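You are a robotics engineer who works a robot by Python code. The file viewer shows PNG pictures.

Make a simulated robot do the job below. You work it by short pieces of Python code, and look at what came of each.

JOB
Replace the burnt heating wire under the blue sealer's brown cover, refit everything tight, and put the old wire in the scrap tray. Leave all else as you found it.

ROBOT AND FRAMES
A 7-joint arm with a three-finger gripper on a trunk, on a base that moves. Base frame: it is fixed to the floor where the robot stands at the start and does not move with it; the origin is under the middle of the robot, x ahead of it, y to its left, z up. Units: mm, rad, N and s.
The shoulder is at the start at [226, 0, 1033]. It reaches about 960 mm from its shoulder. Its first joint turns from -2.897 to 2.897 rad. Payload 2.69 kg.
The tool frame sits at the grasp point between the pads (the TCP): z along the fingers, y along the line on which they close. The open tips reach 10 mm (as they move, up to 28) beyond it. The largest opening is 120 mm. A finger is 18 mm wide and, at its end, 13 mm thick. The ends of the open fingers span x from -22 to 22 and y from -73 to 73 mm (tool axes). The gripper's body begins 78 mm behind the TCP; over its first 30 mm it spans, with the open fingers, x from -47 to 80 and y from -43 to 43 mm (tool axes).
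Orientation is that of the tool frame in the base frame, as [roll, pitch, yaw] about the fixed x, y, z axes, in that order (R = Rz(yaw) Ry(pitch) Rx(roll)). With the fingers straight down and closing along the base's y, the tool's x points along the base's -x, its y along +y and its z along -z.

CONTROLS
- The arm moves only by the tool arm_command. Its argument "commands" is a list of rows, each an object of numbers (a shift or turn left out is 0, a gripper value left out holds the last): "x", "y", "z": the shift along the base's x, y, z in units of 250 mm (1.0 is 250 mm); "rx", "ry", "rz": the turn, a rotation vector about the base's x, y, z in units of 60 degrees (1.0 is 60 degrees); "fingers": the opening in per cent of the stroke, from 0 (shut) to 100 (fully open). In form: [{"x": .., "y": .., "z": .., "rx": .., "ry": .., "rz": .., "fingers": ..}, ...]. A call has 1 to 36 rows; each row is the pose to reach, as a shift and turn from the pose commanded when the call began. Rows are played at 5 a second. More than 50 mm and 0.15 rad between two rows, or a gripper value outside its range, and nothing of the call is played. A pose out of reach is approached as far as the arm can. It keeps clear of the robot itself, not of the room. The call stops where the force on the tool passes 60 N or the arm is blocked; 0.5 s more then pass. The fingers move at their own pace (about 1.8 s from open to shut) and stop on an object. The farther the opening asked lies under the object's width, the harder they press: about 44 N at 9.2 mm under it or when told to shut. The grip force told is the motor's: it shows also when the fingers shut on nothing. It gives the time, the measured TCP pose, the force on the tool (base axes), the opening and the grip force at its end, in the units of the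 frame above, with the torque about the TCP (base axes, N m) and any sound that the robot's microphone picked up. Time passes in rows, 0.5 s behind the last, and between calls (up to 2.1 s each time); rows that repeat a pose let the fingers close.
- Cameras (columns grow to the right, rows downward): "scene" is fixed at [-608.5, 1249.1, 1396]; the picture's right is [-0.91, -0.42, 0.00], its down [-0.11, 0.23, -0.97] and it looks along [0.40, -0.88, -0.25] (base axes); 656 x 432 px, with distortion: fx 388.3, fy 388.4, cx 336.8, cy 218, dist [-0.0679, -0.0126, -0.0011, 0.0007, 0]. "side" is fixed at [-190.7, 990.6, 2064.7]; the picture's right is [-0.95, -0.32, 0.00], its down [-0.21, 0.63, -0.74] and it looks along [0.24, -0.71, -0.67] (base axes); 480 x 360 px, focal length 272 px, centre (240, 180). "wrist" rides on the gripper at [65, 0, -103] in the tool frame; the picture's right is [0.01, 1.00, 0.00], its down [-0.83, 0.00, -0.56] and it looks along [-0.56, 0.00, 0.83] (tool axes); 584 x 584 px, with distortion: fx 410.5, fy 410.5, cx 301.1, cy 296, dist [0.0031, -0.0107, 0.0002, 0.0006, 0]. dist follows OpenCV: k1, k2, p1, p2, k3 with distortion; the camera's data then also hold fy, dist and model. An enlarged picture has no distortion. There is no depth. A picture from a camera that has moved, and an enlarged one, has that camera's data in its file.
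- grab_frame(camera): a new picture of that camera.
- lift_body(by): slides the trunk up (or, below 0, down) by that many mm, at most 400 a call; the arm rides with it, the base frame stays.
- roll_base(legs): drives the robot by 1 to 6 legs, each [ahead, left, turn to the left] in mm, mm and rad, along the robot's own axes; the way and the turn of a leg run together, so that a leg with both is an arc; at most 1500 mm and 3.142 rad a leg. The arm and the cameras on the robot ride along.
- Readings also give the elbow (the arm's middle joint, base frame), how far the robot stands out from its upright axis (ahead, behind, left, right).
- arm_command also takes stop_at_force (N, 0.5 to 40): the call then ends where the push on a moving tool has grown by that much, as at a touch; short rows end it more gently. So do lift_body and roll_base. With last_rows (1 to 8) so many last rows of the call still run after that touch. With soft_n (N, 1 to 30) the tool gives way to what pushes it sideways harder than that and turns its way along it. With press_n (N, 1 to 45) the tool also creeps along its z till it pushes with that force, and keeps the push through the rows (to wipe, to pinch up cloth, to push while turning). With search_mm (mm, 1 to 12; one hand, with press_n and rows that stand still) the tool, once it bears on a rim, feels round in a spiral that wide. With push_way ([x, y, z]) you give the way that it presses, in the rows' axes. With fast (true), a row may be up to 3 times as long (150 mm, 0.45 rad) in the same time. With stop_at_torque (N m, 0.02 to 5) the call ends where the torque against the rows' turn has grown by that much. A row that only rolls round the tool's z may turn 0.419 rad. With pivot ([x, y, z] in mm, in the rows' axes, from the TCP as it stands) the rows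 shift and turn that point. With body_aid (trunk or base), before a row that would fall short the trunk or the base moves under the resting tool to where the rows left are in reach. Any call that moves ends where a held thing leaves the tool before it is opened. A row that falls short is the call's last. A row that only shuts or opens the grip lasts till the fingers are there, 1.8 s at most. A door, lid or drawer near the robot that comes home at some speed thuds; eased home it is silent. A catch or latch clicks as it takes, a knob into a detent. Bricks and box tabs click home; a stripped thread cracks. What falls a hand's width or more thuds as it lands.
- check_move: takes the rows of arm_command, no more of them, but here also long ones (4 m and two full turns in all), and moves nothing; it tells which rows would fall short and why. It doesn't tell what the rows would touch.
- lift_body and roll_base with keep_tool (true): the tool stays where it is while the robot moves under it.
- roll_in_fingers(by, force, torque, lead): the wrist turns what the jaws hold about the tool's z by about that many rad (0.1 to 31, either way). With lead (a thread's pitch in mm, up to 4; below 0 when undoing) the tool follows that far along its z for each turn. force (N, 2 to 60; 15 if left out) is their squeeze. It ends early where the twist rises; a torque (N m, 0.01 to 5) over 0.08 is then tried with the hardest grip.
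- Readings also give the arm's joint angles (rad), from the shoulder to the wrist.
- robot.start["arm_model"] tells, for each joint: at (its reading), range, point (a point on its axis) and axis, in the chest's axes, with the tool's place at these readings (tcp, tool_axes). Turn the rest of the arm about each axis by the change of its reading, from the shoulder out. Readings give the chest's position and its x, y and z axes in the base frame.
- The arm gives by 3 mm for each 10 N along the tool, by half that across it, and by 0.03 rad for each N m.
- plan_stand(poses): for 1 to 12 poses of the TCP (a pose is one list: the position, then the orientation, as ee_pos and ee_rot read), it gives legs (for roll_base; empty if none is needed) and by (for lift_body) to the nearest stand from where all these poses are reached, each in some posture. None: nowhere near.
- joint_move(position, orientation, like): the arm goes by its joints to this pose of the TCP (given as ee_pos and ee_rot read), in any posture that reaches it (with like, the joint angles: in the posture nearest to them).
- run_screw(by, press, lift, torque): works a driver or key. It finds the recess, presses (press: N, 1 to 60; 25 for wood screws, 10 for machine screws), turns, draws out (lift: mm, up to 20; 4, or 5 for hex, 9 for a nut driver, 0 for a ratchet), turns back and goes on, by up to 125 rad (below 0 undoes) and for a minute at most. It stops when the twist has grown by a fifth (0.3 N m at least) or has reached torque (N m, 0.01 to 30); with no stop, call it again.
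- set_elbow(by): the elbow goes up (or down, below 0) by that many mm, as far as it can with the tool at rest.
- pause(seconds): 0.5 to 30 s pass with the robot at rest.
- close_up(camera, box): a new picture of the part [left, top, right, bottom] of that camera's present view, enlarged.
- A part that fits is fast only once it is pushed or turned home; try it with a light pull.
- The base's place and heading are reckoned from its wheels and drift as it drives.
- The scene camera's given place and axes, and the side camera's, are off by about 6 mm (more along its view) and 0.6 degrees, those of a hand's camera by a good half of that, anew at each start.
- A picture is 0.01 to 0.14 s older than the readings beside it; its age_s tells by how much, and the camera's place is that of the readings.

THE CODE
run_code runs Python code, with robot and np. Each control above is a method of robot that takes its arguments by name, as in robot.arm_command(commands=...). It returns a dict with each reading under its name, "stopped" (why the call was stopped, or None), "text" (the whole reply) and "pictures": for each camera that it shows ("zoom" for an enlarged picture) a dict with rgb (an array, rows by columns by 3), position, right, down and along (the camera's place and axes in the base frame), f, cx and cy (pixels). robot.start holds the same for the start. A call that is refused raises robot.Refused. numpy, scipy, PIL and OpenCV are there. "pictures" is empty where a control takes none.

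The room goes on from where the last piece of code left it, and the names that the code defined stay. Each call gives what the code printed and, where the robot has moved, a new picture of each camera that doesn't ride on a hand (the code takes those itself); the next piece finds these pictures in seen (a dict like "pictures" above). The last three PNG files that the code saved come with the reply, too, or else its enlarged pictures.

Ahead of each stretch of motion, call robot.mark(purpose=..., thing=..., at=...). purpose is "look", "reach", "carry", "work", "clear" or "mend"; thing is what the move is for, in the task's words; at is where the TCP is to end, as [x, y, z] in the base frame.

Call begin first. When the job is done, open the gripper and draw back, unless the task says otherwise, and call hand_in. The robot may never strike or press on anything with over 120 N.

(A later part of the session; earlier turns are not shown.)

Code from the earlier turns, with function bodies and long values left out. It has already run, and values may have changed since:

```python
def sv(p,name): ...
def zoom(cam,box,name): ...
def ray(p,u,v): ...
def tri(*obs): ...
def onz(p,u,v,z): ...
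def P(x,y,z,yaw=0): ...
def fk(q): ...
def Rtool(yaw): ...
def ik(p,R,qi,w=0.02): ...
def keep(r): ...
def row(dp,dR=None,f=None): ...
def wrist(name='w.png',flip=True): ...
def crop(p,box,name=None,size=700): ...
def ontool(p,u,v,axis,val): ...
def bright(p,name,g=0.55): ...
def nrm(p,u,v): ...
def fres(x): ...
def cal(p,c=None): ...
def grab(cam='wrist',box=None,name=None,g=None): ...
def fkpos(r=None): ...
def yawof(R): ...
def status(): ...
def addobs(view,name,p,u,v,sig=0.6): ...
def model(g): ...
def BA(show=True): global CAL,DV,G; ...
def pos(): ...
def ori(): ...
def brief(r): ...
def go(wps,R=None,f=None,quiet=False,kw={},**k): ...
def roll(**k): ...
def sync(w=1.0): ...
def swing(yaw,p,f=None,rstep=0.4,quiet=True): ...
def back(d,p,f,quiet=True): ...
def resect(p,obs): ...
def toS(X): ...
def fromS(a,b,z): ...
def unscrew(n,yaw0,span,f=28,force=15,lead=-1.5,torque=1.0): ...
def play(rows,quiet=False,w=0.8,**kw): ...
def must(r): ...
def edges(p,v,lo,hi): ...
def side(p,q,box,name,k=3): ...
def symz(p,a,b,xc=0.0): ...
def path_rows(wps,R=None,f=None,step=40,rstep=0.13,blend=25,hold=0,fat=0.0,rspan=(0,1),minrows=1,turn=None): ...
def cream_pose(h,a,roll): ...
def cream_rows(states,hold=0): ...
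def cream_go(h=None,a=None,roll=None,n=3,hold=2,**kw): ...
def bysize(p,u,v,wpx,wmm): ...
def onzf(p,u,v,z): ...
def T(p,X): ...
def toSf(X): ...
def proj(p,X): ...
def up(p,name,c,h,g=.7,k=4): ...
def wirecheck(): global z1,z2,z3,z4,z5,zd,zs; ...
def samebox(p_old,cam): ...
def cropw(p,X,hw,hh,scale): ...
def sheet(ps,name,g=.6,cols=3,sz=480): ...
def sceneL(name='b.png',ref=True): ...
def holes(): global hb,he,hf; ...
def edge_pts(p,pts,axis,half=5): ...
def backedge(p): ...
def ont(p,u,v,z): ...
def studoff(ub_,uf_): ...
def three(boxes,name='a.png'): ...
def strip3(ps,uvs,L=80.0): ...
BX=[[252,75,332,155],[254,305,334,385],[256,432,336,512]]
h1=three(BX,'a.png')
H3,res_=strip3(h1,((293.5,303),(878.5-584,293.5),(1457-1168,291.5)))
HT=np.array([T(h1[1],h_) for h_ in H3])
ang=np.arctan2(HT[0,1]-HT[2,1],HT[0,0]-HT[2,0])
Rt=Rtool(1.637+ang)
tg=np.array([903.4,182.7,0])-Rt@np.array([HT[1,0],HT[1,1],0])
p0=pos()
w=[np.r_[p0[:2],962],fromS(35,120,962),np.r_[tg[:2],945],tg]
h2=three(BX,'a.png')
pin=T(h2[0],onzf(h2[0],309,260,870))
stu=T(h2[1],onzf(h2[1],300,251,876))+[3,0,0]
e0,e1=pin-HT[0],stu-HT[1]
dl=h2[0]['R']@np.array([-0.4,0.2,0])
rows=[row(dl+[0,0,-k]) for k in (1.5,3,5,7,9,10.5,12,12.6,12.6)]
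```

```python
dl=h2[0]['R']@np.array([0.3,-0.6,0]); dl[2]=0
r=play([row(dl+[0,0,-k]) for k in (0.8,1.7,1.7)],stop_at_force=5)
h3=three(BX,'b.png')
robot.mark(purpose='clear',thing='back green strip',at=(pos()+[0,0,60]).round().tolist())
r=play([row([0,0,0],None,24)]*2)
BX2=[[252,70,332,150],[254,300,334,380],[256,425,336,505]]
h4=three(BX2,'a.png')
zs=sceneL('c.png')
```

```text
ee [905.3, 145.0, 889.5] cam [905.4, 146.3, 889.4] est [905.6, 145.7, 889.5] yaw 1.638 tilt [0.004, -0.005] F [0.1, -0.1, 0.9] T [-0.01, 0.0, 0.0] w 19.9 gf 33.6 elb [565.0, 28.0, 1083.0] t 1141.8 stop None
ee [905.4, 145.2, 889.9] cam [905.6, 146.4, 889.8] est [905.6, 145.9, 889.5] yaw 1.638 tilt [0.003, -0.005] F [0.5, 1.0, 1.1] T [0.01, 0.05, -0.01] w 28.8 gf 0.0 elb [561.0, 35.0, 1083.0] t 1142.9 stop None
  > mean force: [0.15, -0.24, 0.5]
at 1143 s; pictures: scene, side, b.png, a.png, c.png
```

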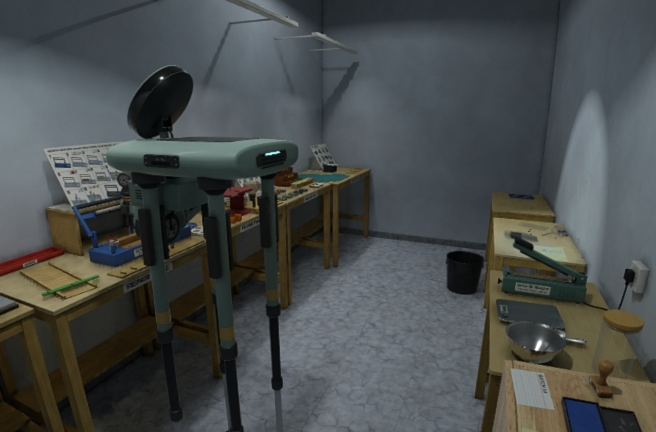

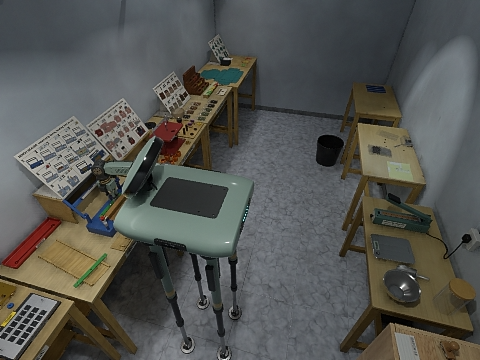

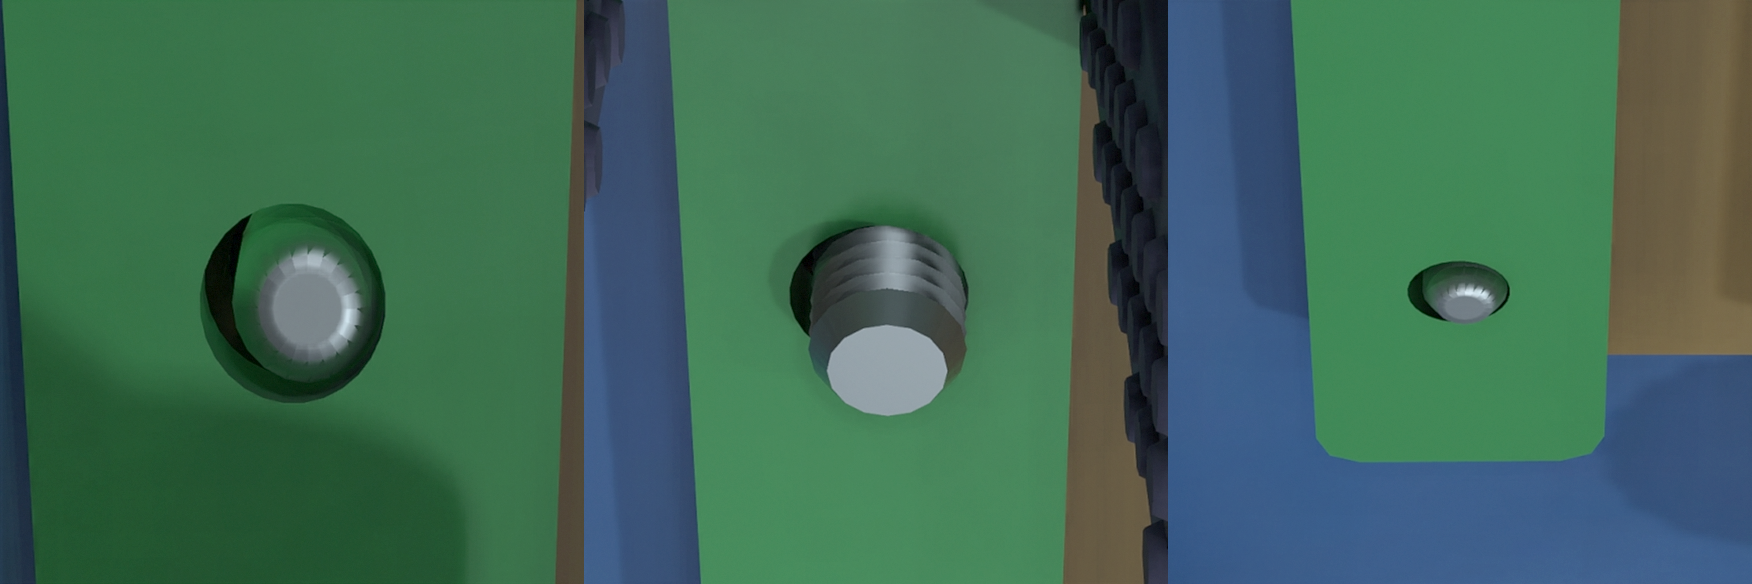

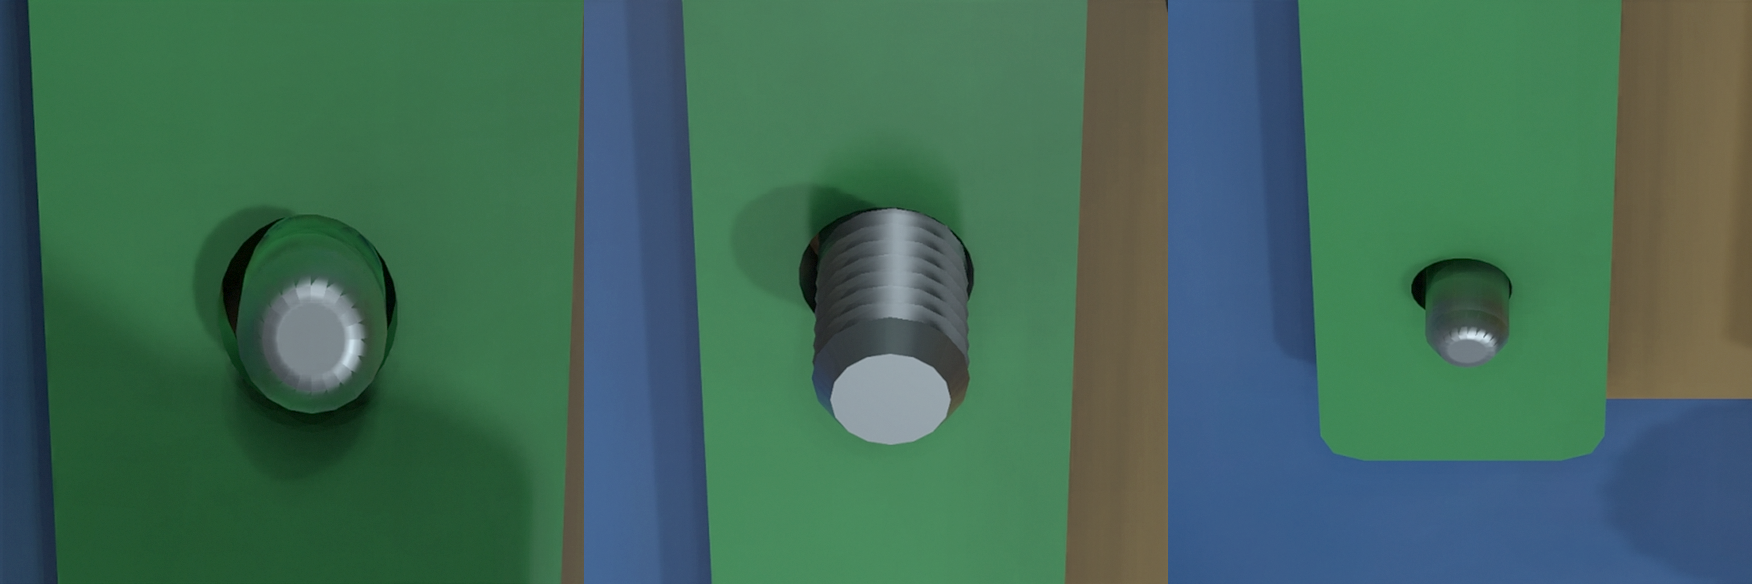

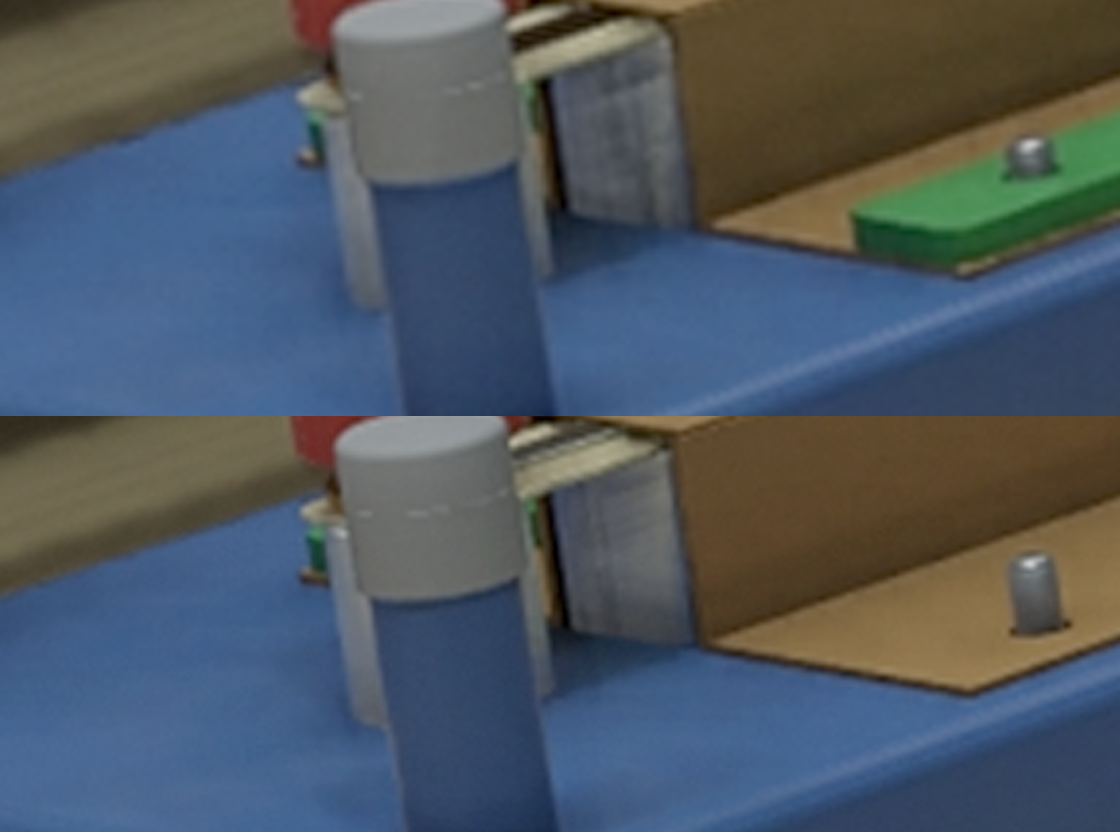

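```python
H3,res_=strip3(h4,((309,319),(886.5-584,273),(1461.5-1168,288.5))); print(H3.round(1),[T(h4[1],h_) for h_ in H3],res_.round(2))
if np.ptp(H3[:,2])<1.2 and H3[1,2]<867.3:
    CF=np.array([749.5,551.8]); uF=np.array([np.cos(1.468),np.sin(1.468)])
    gF=CF-22*uF
    robot.mark(purpose='reach',thing='front green strip',at=[round(gF[0]),round(gF[1]),839])
    p0=pos()
    w=[p0+[0,0,70],fromS(0,200,960),np.r_[gF,940],np.r_[gF,866]]
    rows=path_rows(w,Rtool(1.468),f=26,step=36,blend=45,rspan=(0.3,0.85),fat=0.3)
    print(len(rows),robot.check_move(commands=rows)['text']); r=play(rows+[rows[-1]])
    pG=grab('wrist',name='a.png',g=.7)
```

```text
[[908.  103.4 864.7]
 [902.9 183.2 865.5]
 [897.8 263.  866.3]] [array([43.01,  0.55, 25.18]), array([-36.98,   0.28,  24.11]), array([-1.1697e+02,  5.0000e-02,  2.3030e+01])] [-0.02 -0.   -0.   -0.  ]
at 1143 s; pictures: none, as the robot has not moved
```

```python
def gedges(p,v):
    g_=p['rgb'][v-3:v+4].astype(float).mean(0); s_=g_[:,1]-(g_[:,0]+g_[:,2])/2
    th=0.5*np.percentile(s_,85)
    ii=np.where(s_>th)[0]; l,r_=ii[0],ii[-1]
    return l-(s_[l]-th)/(s_[l]-s_[l-1]), r_+(s_[r_]-th)/(s_[r_]-s_[min(r_+1,583)])
def zbyw(p,v,W=20.0):
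    l,r_=gedges(p,v); o=p['R'].T@(p['position']-p['tcp'])
    a,b=ont(p,l,v,20),ont(p,r_,v,20); k=W/np.linalg.norm(a-b); m=(a+b)/2
    return (o+(m-o)*k).round(2)
for hh in (h3,h4):
    print([zbyw(hh[0],v) for v in (120,480)],[zbyw(hh[1],v) for v in (120,500)],[zbyw(hh[2],v) for v in (60,400)])
print('pins',ont(h4[0],309,339,19.5),ont(h4[2],1468-1168,350,19.5))
```

```text
[array([ 4.942e+01, -2.000e-02,  1.919e+01]), array([ 3.712e+01, -1.000e-02,  1.926e+01])] [array([-25.45,  -0.1 ,  19.19]), array([-51.29,  -0.12,  19.15])] [array([-92.47,  -0.13,  18.83]), array([-129.41,   -0.17,   18.92])]
[array([50.03,  0.53, 23.84]), array([37.45,  0.51, 23.66])] [array([-26.31,   0.3 ,  23.33]), array([-52.5 ,   0.22,  23.17])] [array([-92.75,   0.1 ,  22.83]), array([-129.43,   -0.  ,   22.72])]
pins [43.32781968  0.59415139 19.5       ] [-118.52853916    0.48423266   19.5       ]
at 1143 s; pictures: none, as the robot has not moved
```

```python
CF=np.array([749.5,551.8]); uF=np.array([np.cos(1.468),np.sin(1.468)])
gF=CF-22*uF
robot.mark(purpose='reach',thing='front green strip',at=[round(gF[0]),round(gF[1]),839])
p0=pos()
w=[p0+[0,0,70],fromS(-10,200,960),np.r_[gF,935],np.r_[gF,866]]
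rows=path_rows(w,Rtool(1.468),f=25,step=36,blend=45,rspan=(0.3,0.85),fat=0.3)
print(len(rows),robot.check_move(commands=rows)['text']); r=play(rows+[rows[-1]])
pG=grab('wrist',name='b.png',g=.7)
g1,g2,g3=three([[252,12,332,92],[254,232,334,312],[256,366,336,446]])
```

```text
19 every row is in reach
ee [748.1, 530.8, 863.6] cam [748.4, 533.2, 864.4] est [748.2, 531.5, 864.9] yaw 1.469 tilt [0.001, 0.003] F [0.6, 0.2, 0.7] T [-0.01, 0.0, 0.01] w 30.0 gf 0.1 elb [745.0, 170.0, 1123.0] t 1147.2 stop None
at 1147 s; pictures: scene, side, b.png, a.png
```

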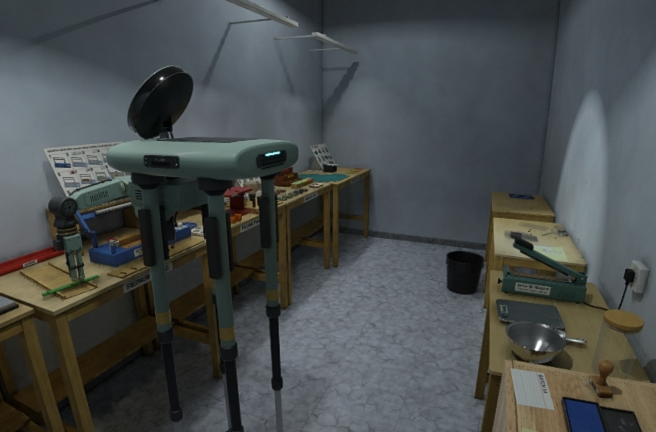

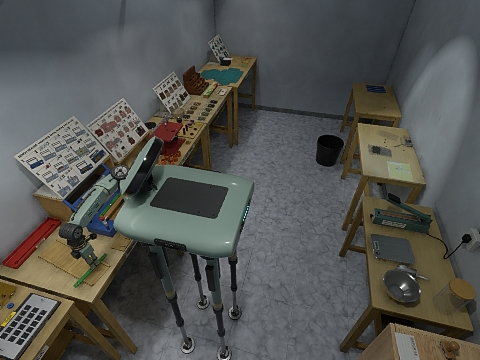

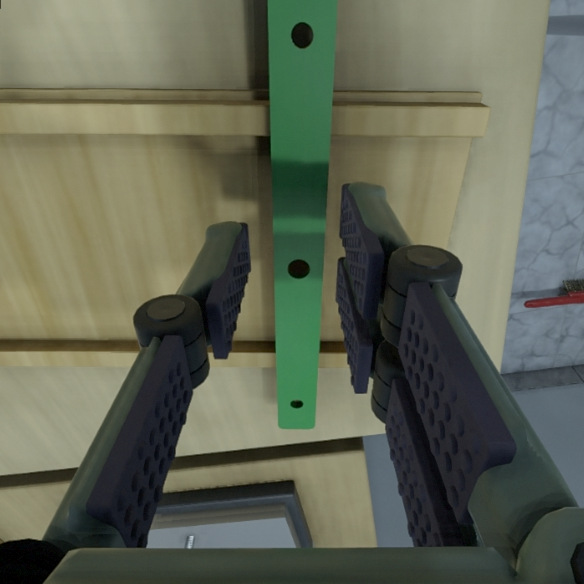

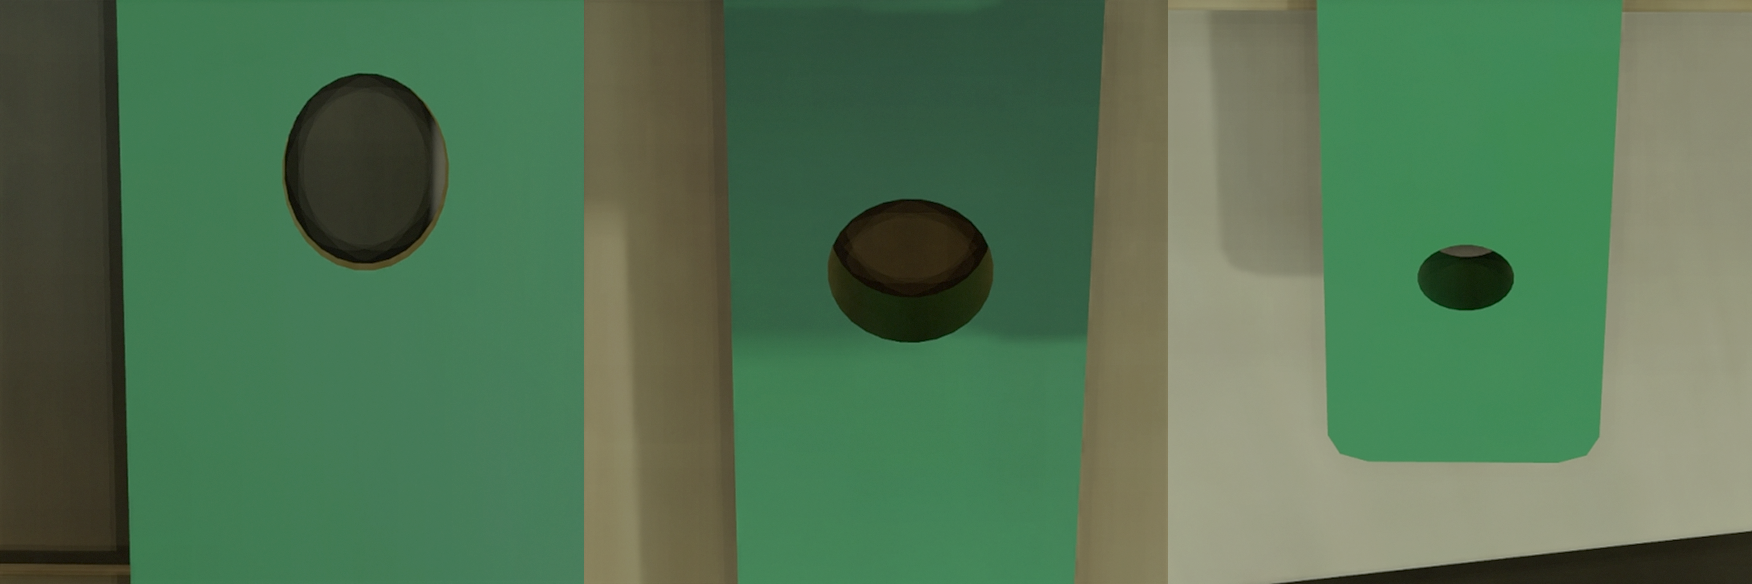

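```python
H3,res_=strip3((g1,g2,g3),((365.5,171.5),(910.5-584,270.5),(1465.5-1168,277.5))); HT=np.array([T(g2,h_) for h_ in H3]); print(H3.round(1),HT,res_.round(2))
ang=np.arctan2(HT[0,1]-HT[2,1],HT[0,0]-HT[2,0]); y0=HT[1,1]-HT[1,0]*np.tan(ang); print(ang,y0)
d=g2['R']@np.array([0,0.8*y0,0]); d[2]=-(HT[1,2]-19.8)+0.6
dR=np.array([0,0,-ang])
rows=[row(np.r_[d[:2]*min(1,1.6*k),d[2]*k],dR*min(1,1.6*k)) for k in (0.15,0.35,0.6,0.8,0.95,1,1)]
r=must(play(rows,stop_at_force=4))
r=must(play([row([0,0,0],None,10)]*3))
pG1=grab('wrist',name='b.png',g=.7)
if 19<r['gripper_width']<21:
    robot.mark(purpose='carry',thing='front green strip onto its stud and pins',at=[811,156,890])
    r=go([pos()+[0,0,30]],step=8,hold=1)
    BX=[[252,15,332,95],[254,267,334,347],[256,415,336,495]]
    h1=three(BX,'a.png')
```

```text
[[739.6 472.9 818.5]
 [748.8 552.4 818.9]
 [758.1 631.9 819.3]] [[ 61.03   2.86  45.56]
 [-18.96   1.64  45.55]
 [-98.95   0.38  45.54]] [ 0.02 -0.   -0.   -0.  ]
0.015500696163963679 1.933916739592449
ee [745.5, 530.3, 841.2] cam [746.8, 531.0, 842.5] est [746.4, 530.7, 841.8] yaw 1.45 tilt [0.003, 0.002] F [0.2, -0.2, -0.1] T [-0.01, 0.02, -0.02] w 30.0 gf 0.0 elb [747.0, 170.0, 1114.0] t 1148.8 stop None
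ee [745.4, 530.3, 841.3] cam [746.7, 531.0, 842.6] est [746.3, 530.6, 842.3] yaw 1.451 tilt [0.002, 0.002] F [-0.6, -0.2, 3.2] T [-0.02, 0.04, 0.01] w 19.9 gf 33.0 elb [751.0, 169.0, 1113.0] t 1150.2 stop None
  > mean force: [-0.11, 0.08, 1.31]
ee [746.3, 529.8, 871.2] cam [746.1, 529.4, 870.3] est [746.4, 529.8, 871.5] yaw 1.451 tilt [0.002, 0.001] F [-0.6, -0.6, -1.1] T [0.0, 0.01, -0.05] w 19.9 gf 33.3 elb [743.0, 170.0, 1128.0] t 1151.6 stop None
at 1152 s; pictures: scene, side, b.png, a.png
```

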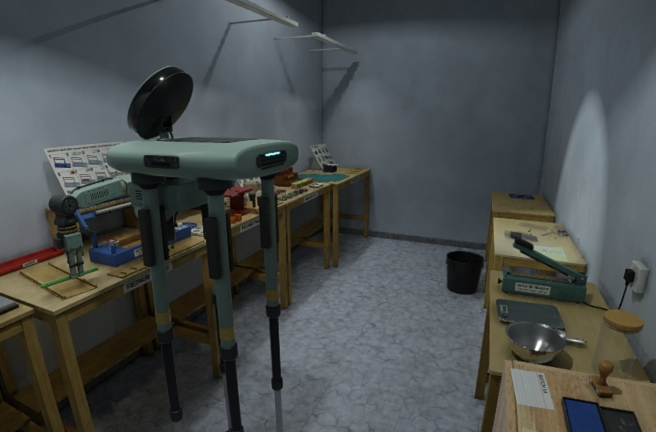

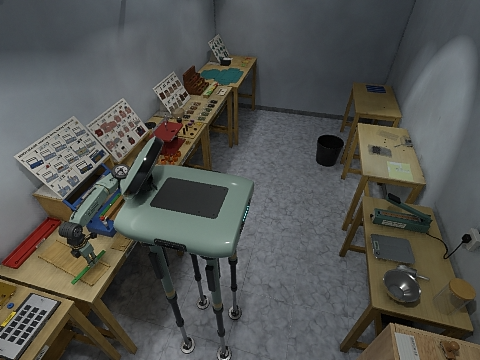

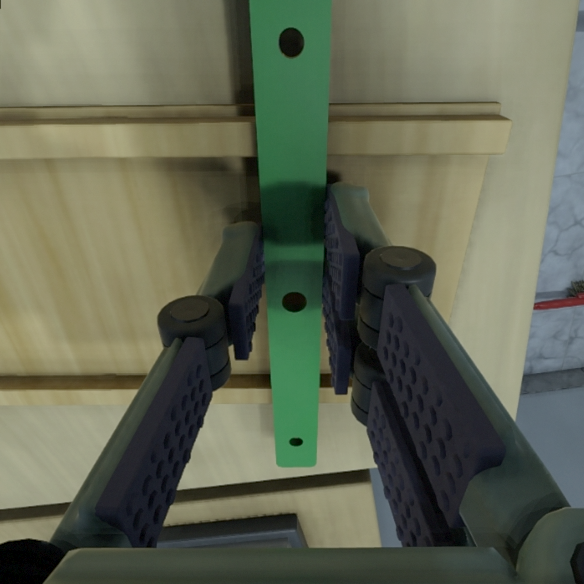

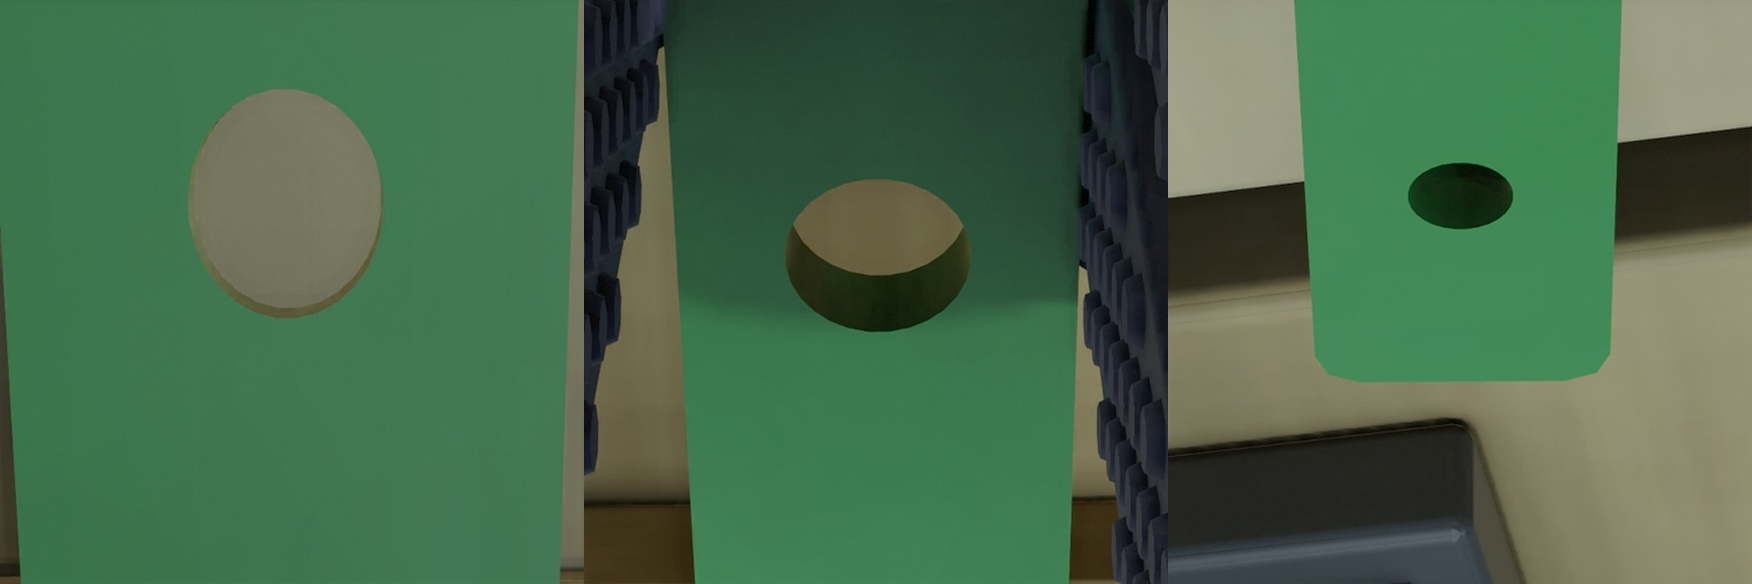

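```python
H3,res_=strip3(h1,((286,203.5),(878-584,255),(1460.5-1168,195.5))); HT=np.array([T(h1[1],h_) for h_ in H3]); print(HT,res_.round(2))
print([zbyw(h1[0],v) for v in (400,500)],[zbyw(h1[1],v) for v in (400,550)],[zbyw(h1[2],v) for v in (60,300)])
print(T(pG1,onzf(pG1,291.3,42,819)),T(pG1,onzf(pG1,294,301.5,819)),T(pG1,onzf(pG1,296,441.5,819)))
for nm in ('ph2','ph3','ph3b','ph4','phb3','pk','pl','pm','pm2'):
    p__=globals()[nm]; print(nm,p__['tcp'].round(1),round(yawof(p__['R']),2),p__['gw'],p__['f'])
```

```text
[[ 5.9990e+01 -1.1000e-01  2.3810e+01]
 [-2.0010e+01 -1.0000e-02  2.3690e+01]
 [-1.0001e+02  9.0000e-02  2.3570e+01]] [-0.01  0.   -0.   -0.  ]
[array([53.98, -0.13, 23.49]), array([50.76, -0.12, 23.48])] [array([-28.78,  -0.03,  23.32]), array([-3.882e+01, -1.000e-02,  2.336e+01])] [array([-8.646e+01,  5.000e-02,  2.337e+01]), array([-1.1062e+02,  8.0000e-02,  2.3300e+01])]
[ 6.018e+01 -6.000e-02  2.341e+01] [-19.76  -0.11  23.61] [-1.0007e+02  6.0000e-02  2.3800e+01]
ph2 [809.3 175.  889.4] 1.63 31.8 1410.5
ph3 [808.4 175.8 891. ] 1.63 19.8 1410.5
ph3b [808.4 175.8 891. ] 1.63 19.8 2397.6
ph4 [808.3 176.5 907.7] 1.63 19.8 1410.5
phb3 [902.9 184.2 890.5] 1.64 20.1 1410.5
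pk [748.5 551.1 843.5] 1.47 32.6 1410.5
pl [797.6 434.2 892.1] 2.1 38.5 1409.8
pm [800.4 426.8 866.5] 2.09 20.0 1410.5
pm2 [797.  426.2 892.9] 2.09 20.0 1410.5
at 1152 s; pictures: none, as the robot has not moved
```

```python
robot.mark(purpose='mend',thing='front green strip, gripped too shallow',at=[746,530,838])
r=play([row([0,0,-k]) for k in (5,10,15,20,24,27,29,30.5,32)],stop_at_force=3)
r=play([row([0,0,0],None,22),row([0,0,-2.2],None,22),row([0,0,-4.3],None,22),row([0,0,-4.3],None,22)])
BX=[[252,10,332,90],[254,267,334,347],[256,410,336,490]]
h1=three(BX,'a.png')
print([zbyw(h1[1],v) for v in (100,550)],[zbyw(h1[2],v) for v in (60,300)])
```

```text
ee [747.7, 529.6, 843.6] cam [747.6, 531.6, 842.3] est [747.6, 530.3, 843.2] yaw 1.451 tilt [0.002, 0.002] F [0.5, 0.1, -0.3] T [-0.01, 0.03, -0.04] w 19.9 gf 33.3 elb [751.0, 170.0, 1114.0] t 1153.9 stop stopped in row 9: the force on the tool changed by as much as was asked; the commanded pose now lies on the row's line, as far along as the tool got
  > stopped in row 9: the force on the tool changed by as much as was asked; the commanded pose now lies on the row's line, as far along as the tool got
ee [747.3, 530.3, 839.6] cam [746.0, 530.1, 839.4] est [746.8, 530.0, 839.6] yaw 1.451 tilt [0.002, 0.003] F [0.7, 0.5, -0.1] T [-0.03, 0.0, -0.01] w 26.0 gf 0.0 elb [750.0, 168.0, 1111.0] t 1155.0 stop None
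[array([-8.94, -0.79, 20.42]), array([-36.14,  -0.75,  20.2 ])] [array([-79.15,  -0.69,  20.16]), array([-102.26,   -0.65,   20.16])]
at 1155 s; pictures: scene, side, a.png
```

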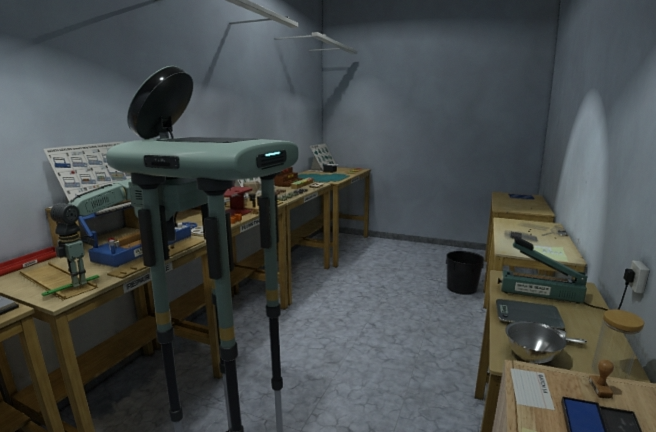

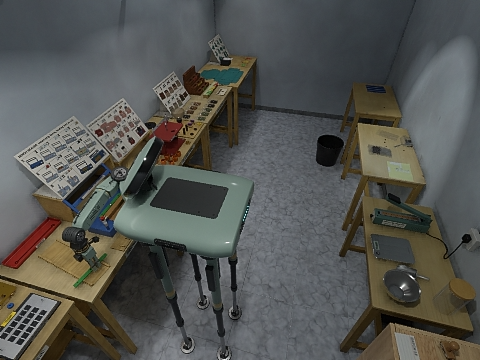

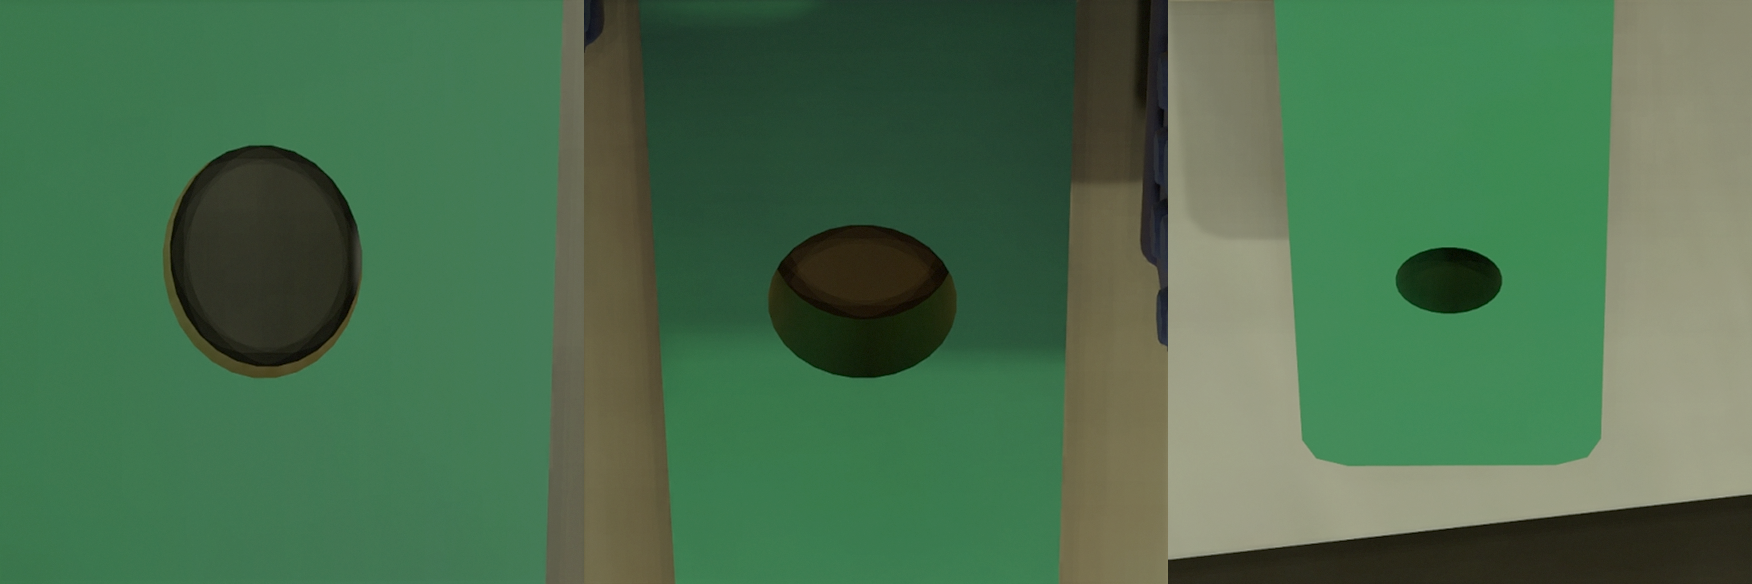

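```python
r=must(play([row([0,0,0],None,10)]*3))
print(T(h1[1],onzf(h1[1],862.5-584,301,819.2)))
h1=three(BX,'c.png')
robot.mark(purpose='carry',thing='front green strip onto its stud and pins',at=[811,156,890])
Rt=Rtool(1.636)
tg=np.array([809.3,177.0,0])-Rt@np.array([-20.7,0,0]); tg[2]=906.2; print(tg)
p0=pos()
w=[np.r_[p0[:2],962],fromS(-50,130,962),np.r_[tg[:2],945],tg]
rows=path_rows(w,Rt,step=24,blend=45,rspan=(0.1,0.5)); print(len(rows))
r=play(rows+[rows[-1]])
pG2=grab('wrist',name='b.png',g=.7)
h2=three(BX,'a.png')
```

```text
ee [747.2, 530.4, 839.5] cam [745.9, 530.1, 839.4] est [746.5, 530.1, 839.7] yaw 1.451 tilt [0.002, 0.003] F [0.1, 0.6, -0.8] T [-0.02, -0.01, -0.03] w 20.0 gf 33.4 elb [750.0, 168.0, 1111.0] t 1156.4 stop None
  > mean force: [-0.09, -0.08, 0.18]
[-20.36  -0.75  20.26]
[810.64875985 156.34398763 906.2       ]
28
ee [808.9, 155.4, 905.4] cam [807.8, 156.3, 905.5] est [808.9, 156.1, 905.8] yaw 1.637 tilt [0.001, -0.001] F [-0.5, -0.7, -0.7] T [-0.01, -0.03, -0.01] w 20.0 gf 32.6 elb [473.0, 24.0, 1102.0] t 1162.4 stop None
at 1162 s; pictures: scene, side, c.png, b.png, a.png
```

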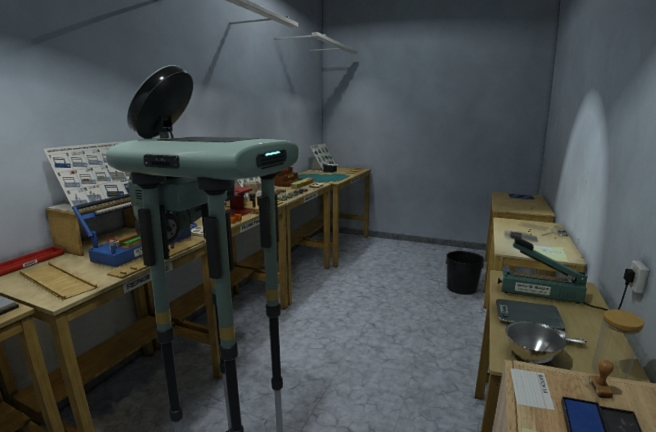

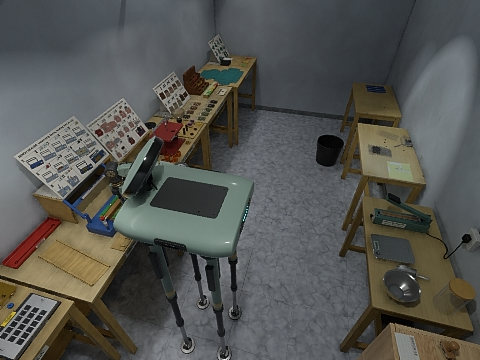

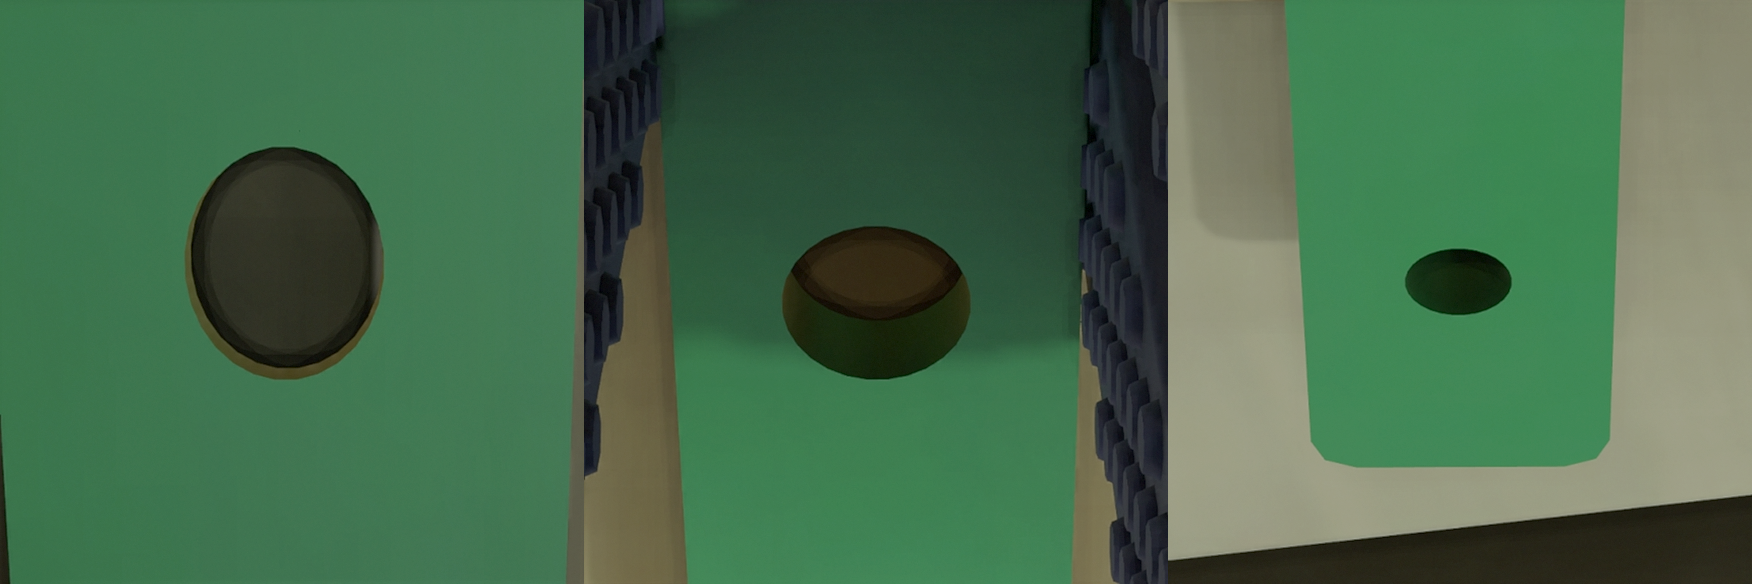

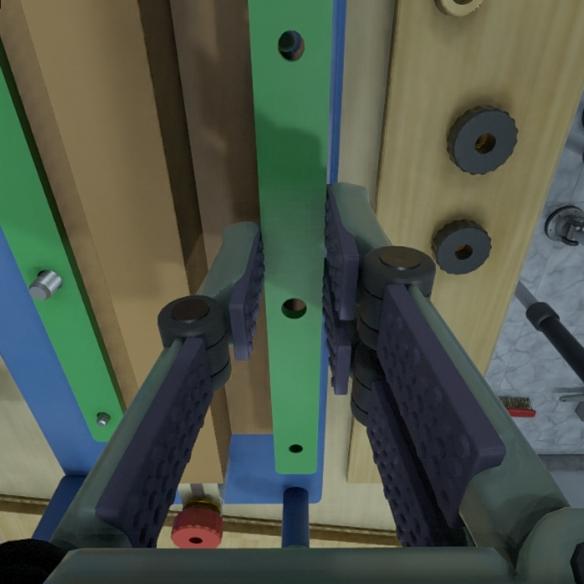

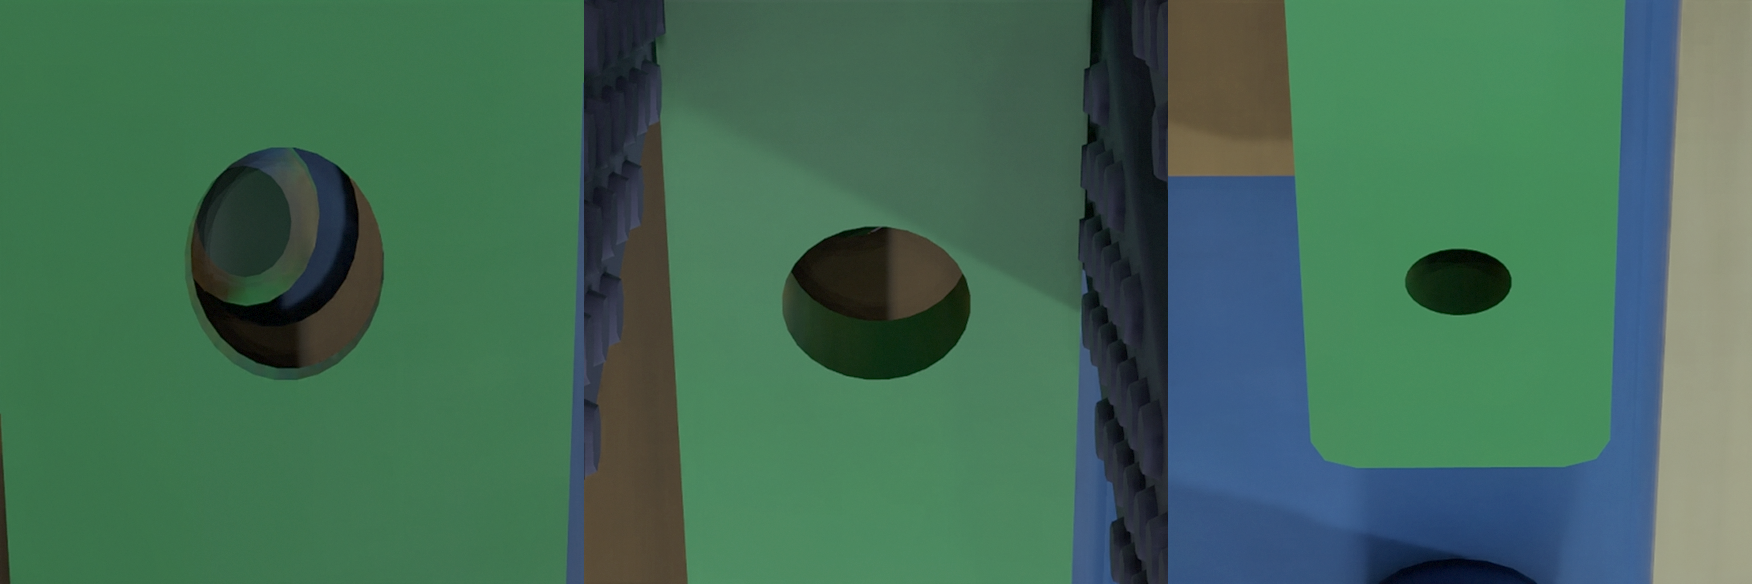

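```python
H3,res_=strip3(h2,((284.5,263),(876.5-584,303),(1458.5-1168,281.5))); HT=np.array([T(h2[1],h_) for h_ in H3]); print(HT,res_.round(2))
pin=T(h2[0],onzf(h2[0],246,221,870)); e0=pin-HT[0]; print(pin,e0)
E_=[T(pG2,onzf(pG2,u,v,859)) for u,v in edge_pts(pG2,[(344,20),(338,100),(333,165),(323,490)],0,half=3)]; print(E_)
dl=h2[0]['R']@np.array([0.6*e0[0],0.7*e0[1],0]); dl[2]=0
r=play([row(dl*k+[0,0,-z_]) for k,z_ in ((0.6,1.5),(1,3.2),(1,4.4),(1,4.4))])
h3=three(BX,'a.png')
```

```text
[[ 5.9460e+01 -1.2000e-01  2.0400e+01]
 [-2.0540e+01 -7.0000e-02  2.0340e+01]
 [-1.0054e+02 -3.0000e-02  2.0280e+01]] [ 0.01  0.    0.   -0.  ]
[60.16 -1.79 35.6 ] [ 0.7  -1.67 15.2 ]
[array([64.85, 15.49, 46.57]), array([43.35, 15.11, 46.54]), array([22.55, 14.51, 46.51]), array([-178.13,   15.45,   46.22])]
ee [812.4, 156.8, 899.8] cam [811.7, 157.1, 900.3] est [811.5, 156.6, 900.7] yaw 1.637 tilt [0.001, -0.0] F [-0.9, 0.0, 0.4] T [0.01, 0.02, 0.01] w 20.0 gf 33.6 elb [476.0, 25.0, 1097.0] t 1163.3 stop None
at 1163 s; pictures: scene, side, a.png
```

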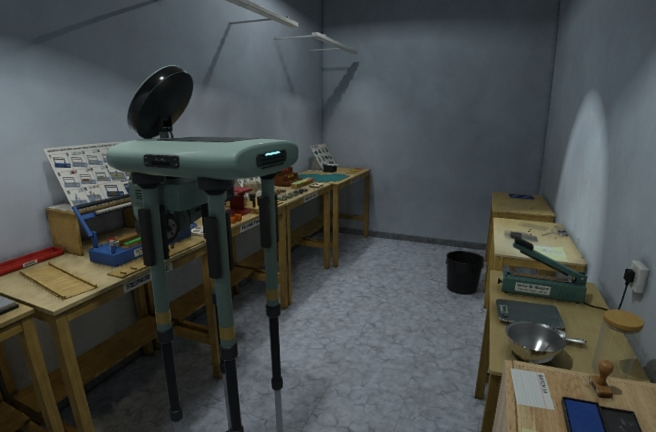

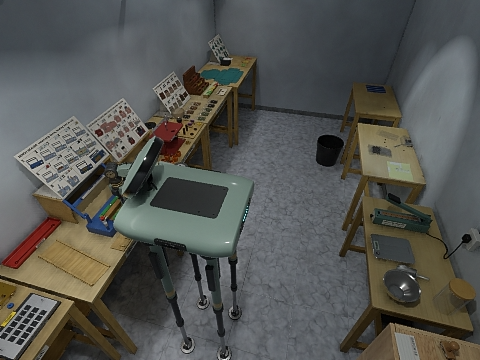

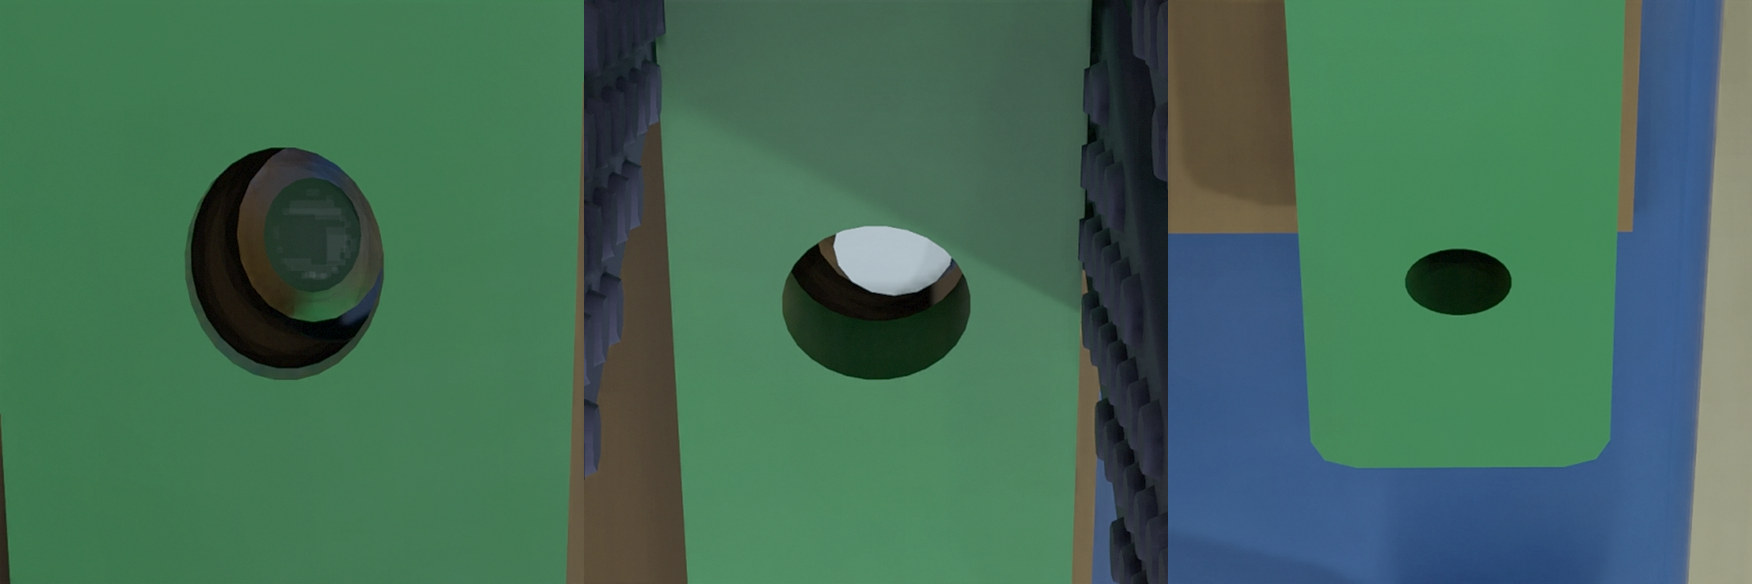

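```python
pin=T(h3[0],onzf(h3[0],313,235,870)); stu=T(h3[1],onzf(h3[1],309,247,876)); e0,e1=pin-HT[0],stu-HT[1]; print(e0,e1)
dl=h3[0]['R']@np.array([0.5*e0[0],0.5*(e0[1]+e1[1])/2,0]); dl[2]=0
rows=[row(dl+[0,0,-k]) for k in (0.7,2,3.5,5,6.5,8,9.3,10,10)]
r=play(rows,stop_at_force=5)
h3=three(BX,'a.png')
```

```text
[0.44 0.92 9.9 ] [0.62 0.8  3.92]
ee [810.9, 156.8, 889.3] cam [810.4, 157.1, 888.5] est [810.9, 156.7, 889.6] yaw 1.637 tilt [0.002, -0.0] F [-0.6, -0.2, 0.7] T [0.0, -0.03, -0.01] w 20.0 gf 34.0 elb [476.0, 20.0, 1093.0] t 1165.3 stop None
at 1165 s; pictures: scene, side, a.png
```

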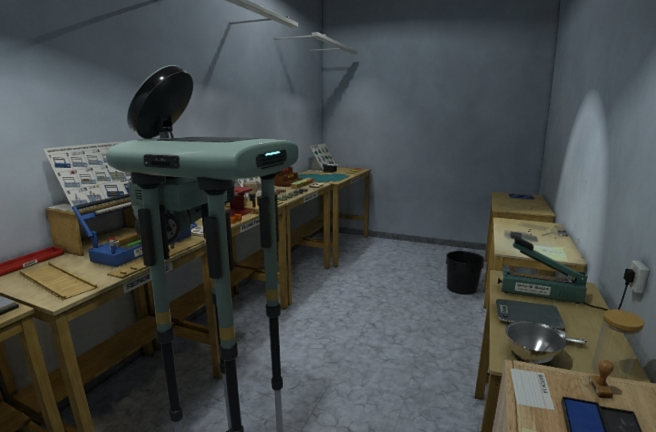

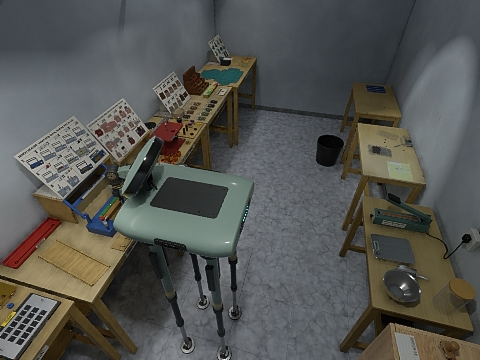

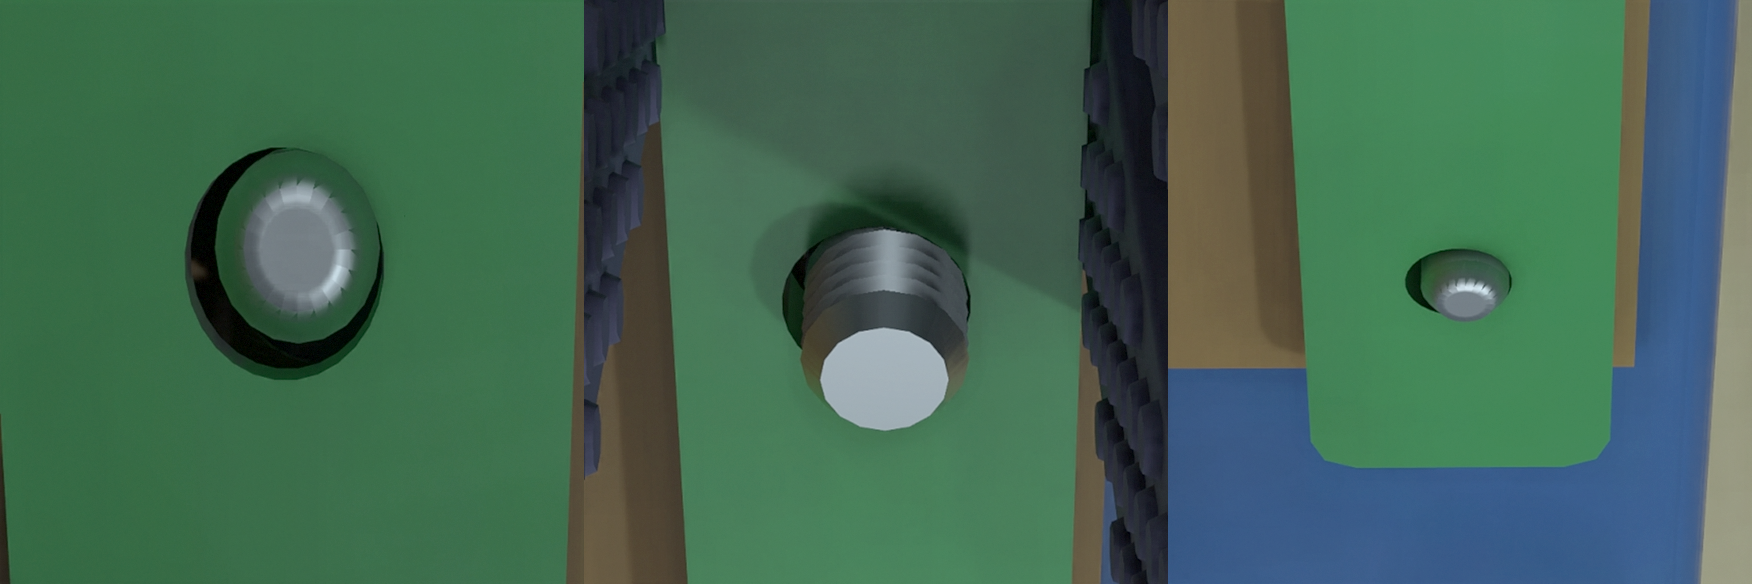

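```python
robot.mark(purpose='clear',thing='front green strip',at=(pos()+[0,0,30]).round().tolist())
r=play([row([0,0,0.5],None,24)]*2)
h4=three(BX,'a.png')
for hh in (h3,h4): print([zbyw(hh[0],v) for v in (500,560)],[zbyw(hh[1],v) for v in (120,520)],[zbyw(hh[2],v) for v in (60,400)])
zs=sceneL('c.png')
pG3=grab('wrist',name='b.png',g=.7)
```

```text
ee [810.5, 155.8, 890.0] cam [812.3, 156.0, 890.1] est [811.3, 156.0, 890.1] yaw 1.637 tilt [0.002, 0.0] F [0.3, 0.0, 0.5] T [-0.02, 0.02, 0.03] w 29.2 gf 0.4 elb [476.0, 20.0, 1093.0] t 1166.1 stop None
[array([52.27, -0.13, 20.4 ]), array([50.36, -0.14, 20.36])] [array([-10.16,  -0.15,  20.6 ]), array([-34.2 ,  -0.09,  20.29])] [array([-7.922e+01, -6.000e-02,  2.022e+01]), array([-1.1335e+02, -5.0000e-02,  2.0450e+01])]
[array([51.93,  0.27, 23.64]), array([49.97,  0.27, 23.61])] [array([-12.19,   0.17,  23.83]), array([-36.67,   0.19,  23.25])] [array([-82.78,   0.15,  23.15]), array([-1.1801e+02,  1.0000e-01,  2.3570e+01])]
at 1166 s; pictures: scene, side, a.png, c.png, b.png
```

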